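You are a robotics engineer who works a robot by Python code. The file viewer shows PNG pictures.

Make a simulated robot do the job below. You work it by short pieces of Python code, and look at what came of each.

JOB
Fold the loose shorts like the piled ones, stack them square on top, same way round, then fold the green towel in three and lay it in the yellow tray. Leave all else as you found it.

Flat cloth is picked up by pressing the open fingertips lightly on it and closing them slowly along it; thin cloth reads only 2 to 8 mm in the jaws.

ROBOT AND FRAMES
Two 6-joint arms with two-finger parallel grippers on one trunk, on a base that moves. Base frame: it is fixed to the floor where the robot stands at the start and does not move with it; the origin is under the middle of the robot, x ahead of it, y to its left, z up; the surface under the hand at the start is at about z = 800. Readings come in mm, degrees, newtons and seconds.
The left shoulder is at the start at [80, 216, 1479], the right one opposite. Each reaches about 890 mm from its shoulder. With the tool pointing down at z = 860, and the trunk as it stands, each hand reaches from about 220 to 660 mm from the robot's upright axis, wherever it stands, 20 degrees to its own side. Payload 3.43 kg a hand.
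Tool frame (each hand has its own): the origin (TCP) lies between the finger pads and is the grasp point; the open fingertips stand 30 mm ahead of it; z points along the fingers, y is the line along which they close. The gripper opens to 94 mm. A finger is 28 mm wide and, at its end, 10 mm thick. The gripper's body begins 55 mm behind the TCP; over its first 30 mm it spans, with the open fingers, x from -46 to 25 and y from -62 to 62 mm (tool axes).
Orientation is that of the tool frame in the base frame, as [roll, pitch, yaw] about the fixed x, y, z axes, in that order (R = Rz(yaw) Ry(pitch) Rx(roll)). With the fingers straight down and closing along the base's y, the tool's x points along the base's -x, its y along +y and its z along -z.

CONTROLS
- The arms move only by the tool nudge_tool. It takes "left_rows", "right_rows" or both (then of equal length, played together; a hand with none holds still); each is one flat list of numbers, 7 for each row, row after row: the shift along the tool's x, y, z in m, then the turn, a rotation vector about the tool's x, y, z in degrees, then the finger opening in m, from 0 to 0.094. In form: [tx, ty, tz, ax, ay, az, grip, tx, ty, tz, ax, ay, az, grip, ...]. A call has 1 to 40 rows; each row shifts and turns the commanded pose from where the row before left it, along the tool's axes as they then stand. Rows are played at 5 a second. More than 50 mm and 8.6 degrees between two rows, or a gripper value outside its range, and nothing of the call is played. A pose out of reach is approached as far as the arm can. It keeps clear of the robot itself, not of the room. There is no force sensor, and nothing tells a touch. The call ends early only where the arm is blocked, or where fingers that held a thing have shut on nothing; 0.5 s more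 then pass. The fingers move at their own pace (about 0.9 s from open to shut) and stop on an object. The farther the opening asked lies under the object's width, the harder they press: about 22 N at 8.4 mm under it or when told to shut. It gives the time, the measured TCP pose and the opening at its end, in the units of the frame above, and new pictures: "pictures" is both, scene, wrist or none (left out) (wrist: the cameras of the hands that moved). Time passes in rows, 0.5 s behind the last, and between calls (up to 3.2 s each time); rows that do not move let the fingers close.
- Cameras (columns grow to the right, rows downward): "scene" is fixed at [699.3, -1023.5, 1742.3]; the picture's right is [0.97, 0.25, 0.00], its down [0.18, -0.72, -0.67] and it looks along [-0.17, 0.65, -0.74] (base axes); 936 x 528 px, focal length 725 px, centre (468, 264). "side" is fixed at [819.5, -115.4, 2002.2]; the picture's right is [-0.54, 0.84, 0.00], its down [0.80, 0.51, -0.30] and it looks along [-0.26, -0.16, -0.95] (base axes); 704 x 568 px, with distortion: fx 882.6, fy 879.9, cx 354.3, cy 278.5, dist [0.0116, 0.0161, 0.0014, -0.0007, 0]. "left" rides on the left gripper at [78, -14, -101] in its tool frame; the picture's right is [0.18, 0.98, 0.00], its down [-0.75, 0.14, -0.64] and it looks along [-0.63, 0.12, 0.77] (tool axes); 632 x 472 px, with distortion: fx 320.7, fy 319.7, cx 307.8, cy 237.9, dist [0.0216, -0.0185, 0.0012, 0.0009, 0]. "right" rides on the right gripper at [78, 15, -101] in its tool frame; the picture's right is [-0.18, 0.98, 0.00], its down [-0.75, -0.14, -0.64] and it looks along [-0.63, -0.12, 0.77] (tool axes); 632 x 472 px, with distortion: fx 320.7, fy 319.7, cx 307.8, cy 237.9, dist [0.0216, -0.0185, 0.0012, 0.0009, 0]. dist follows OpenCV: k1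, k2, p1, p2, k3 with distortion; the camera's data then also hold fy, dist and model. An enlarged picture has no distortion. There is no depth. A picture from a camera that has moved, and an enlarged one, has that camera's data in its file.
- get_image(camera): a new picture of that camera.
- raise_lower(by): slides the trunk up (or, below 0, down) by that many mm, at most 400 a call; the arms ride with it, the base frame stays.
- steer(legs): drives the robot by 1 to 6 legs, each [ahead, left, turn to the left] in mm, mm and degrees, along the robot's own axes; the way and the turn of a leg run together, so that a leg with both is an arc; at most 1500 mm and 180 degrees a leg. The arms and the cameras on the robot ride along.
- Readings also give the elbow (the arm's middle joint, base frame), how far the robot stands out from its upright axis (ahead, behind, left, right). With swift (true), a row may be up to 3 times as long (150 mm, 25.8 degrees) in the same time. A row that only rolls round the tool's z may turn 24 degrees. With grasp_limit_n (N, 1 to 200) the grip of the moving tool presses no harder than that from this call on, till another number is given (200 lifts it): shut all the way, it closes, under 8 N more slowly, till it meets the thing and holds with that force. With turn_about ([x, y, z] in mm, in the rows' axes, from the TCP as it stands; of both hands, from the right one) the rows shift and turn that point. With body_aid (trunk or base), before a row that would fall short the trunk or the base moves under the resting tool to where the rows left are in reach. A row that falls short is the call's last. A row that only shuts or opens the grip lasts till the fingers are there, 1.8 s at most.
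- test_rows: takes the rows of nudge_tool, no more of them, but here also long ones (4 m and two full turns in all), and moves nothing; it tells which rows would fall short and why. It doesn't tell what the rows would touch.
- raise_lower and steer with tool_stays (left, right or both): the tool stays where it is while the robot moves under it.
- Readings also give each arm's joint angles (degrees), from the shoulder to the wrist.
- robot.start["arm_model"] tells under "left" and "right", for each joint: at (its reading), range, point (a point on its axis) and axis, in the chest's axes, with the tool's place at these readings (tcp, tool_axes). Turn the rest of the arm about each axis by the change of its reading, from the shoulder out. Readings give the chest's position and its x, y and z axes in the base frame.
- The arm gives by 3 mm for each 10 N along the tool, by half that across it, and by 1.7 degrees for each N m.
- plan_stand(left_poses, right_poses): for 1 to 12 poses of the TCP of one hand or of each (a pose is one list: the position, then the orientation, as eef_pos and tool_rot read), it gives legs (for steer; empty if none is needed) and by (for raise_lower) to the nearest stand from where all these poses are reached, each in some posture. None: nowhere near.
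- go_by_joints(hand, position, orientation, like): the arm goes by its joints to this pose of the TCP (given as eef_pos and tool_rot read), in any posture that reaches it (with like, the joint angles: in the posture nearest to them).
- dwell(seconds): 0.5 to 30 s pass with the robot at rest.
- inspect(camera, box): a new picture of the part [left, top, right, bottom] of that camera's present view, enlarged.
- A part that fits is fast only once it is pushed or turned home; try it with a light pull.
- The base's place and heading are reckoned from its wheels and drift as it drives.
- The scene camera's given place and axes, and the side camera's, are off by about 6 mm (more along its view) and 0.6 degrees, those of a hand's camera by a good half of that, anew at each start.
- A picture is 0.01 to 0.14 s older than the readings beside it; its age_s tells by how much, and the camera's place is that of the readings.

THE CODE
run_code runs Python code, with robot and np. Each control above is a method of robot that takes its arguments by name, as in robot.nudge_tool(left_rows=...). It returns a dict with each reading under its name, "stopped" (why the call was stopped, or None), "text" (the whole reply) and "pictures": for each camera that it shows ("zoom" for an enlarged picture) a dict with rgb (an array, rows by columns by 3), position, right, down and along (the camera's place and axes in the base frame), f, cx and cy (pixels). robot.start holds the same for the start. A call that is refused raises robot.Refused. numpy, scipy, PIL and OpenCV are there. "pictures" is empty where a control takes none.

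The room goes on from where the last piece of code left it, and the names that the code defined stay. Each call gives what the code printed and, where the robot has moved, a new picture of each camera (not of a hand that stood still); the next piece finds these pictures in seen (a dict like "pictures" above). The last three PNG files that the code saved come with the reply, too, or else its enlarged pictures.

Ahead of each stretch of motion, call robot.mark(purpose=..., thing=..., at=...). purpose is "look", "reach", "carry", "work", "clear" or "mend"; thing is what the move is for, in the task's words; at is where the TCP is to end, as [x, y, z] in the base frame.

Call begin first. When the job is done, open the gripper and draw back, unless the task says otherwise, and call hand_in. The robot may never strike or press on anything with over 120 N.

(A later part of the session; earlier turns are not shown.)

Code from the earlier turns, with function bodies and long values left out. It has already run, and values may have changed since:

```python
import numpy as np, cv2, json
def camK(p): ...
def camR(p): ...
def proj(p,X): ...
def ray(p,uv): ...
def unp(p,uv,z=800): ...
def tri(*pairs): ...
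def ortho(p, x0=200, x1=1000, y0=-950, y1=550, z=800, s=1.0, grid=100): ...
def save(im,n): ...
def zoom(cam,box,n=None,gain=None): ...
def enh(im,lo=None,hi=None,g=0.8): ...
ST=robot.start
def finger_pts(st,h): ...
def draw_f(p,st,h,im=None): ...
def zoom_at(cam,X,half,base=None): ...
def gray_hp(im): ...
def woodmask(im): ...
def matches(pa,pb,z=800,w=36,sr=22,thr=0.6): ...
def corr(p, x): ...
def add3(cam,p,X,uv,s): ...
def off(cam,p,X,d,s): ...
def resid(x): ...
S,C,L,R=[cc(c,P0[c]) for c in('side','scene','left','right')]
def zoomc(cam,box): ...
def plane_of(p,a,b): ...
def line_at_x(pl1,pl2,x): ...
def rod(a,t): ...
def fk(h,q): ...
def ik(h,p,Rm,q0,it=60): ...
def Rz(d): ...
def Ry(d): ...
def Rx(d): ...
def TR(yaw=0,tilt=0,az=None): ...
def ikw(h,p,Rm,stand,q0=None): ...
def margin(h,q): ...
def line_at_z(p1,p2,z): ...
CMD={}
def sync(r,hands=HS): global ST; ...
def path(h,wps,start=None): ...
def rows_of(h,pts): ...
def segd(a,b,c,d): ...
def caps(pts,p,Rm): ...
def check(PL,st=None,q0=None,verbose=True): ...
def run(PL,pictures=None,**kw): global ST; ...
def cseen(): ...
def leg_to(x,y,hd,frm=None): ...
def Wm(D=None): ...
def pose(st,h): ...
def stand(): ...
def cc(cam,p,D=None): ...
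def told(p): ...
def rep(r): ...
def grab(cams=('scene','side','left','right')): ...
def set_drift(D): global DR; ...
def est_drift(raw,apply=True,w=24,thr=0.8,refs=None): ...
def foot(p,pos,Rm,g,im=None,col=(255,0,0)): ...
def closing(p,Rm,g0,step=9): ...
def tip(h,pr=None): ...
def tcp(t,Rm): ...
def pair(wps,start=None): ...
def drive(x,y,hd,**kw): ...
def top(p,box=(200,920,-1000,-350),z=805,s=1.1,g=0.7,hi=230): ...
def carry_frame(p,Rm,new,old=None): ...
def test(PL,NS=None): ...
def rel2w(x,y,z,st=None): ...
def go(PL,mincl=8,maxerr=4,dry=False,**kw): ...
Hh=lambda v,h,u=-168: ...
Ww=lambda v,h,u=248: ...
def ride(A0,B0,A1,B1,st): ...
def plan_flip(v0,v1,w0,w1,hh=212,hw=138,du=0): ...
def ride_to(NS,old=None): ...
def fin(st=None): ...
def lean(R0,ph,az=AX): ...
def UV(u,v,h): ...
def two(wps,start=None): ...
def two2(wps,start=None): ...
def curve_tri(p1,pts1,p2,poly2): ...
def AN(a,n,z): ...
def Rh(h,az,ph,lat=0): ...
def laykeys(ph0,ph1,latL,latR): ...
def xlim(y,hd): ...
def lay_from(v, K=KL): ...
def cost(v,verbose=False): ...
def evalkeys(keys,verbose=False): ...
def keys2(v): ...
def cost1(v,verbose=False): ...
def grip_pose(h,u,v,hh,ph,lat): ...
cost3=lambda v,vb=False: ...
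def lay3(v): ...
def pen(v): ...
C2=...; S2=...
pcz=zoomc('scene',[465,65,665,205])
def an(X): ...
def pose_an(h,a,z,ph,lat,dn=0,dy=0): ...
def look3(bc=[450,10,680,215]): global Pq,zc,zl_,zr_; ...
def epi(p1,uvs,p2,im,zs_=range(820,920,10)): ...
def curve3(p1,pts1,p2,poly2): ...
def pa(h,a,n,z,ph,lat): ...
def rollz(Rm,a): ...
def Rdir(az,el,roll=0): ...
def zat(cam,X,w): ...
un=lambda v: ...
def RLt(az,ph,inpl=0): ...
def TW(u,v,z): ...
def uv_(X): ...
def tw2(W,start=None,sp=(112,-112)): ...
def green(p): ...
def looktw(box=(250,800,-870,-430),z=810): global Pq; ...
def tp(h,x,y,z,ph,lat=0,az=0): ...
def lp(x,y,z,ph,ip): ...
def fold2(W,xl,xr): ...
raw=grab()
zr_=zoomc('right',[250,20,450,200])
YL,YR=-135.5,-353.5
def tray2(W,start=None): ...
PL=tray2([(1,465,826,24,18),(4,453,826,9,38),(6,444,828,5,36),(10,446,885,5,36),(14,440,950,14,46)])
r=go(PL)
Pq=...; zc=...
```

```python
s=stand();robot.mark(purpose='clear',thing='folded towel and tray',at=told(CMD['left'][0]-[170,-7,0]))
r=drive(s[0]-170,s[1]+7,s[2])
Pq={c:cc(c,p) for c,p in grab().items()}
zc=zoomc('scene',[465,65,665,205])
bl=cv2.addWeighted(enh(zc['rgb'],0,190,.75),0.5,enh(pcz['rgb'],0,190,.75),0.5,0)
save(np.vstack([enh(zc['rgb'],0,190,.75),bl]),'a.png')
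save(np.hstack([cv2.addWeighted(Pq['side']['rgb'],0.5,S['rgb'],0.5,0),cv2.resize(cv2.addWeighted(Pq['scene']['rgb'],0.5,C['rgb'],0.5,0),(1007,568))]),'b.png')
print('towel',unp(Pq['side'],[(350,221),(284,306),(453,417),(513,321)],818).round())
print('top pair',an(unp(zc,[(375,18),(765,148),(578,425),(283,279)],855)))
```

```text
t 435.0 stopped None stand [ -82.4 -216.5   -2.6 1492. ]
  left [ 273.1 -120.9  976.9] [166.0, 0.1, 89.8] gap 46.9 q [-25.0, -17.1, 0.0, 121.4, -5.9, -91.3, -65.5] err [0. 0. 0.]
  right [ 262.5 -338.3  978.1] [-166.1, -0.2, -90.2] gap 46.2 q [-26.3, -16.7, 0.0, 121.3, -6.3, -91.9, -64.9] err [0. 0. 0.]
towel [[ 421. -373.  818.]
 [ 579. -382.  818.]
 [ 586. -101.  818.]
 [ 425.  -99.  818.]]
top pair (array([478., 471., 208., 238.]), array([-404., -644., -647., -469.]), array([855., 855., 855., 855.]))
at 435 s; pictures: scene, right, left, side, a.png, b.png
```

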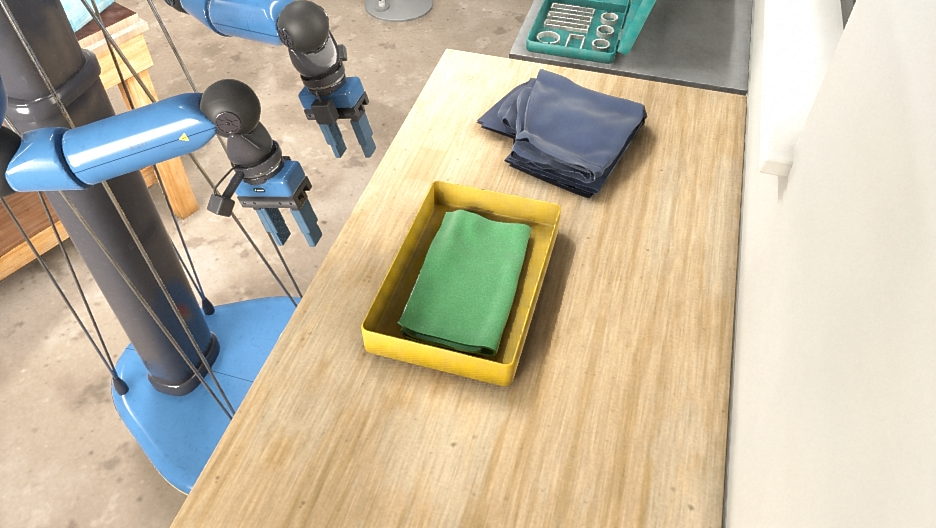

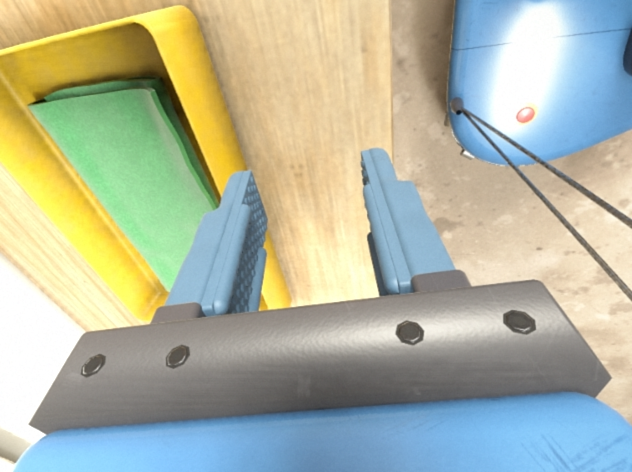

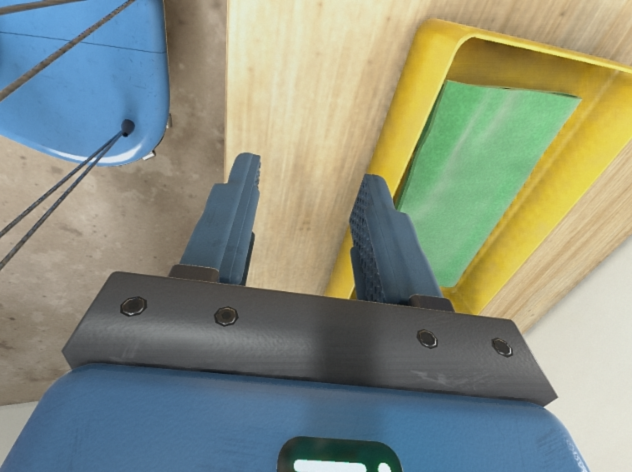

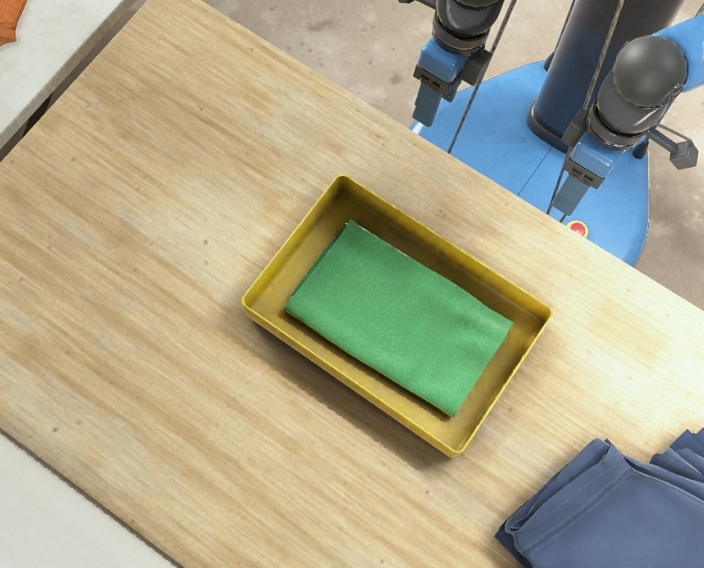

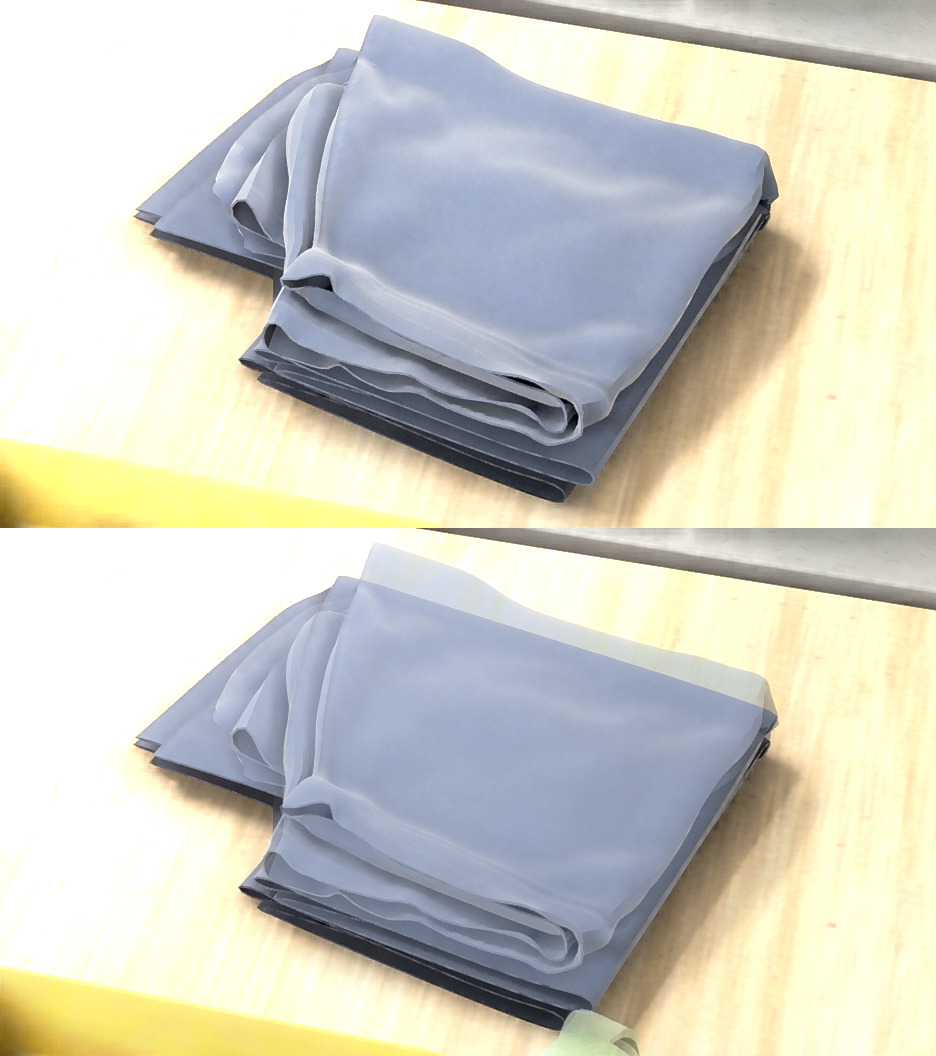

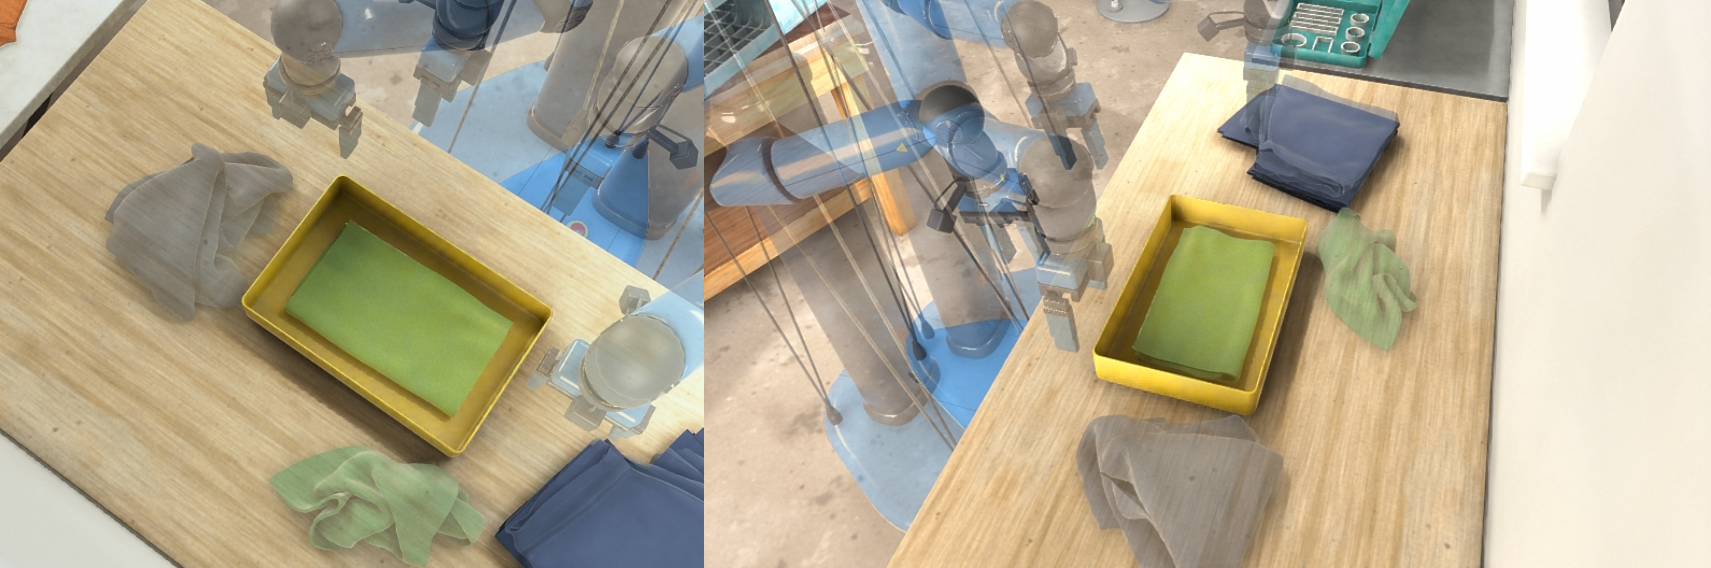

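Request:
hand_in()

```text
Handed in.
```

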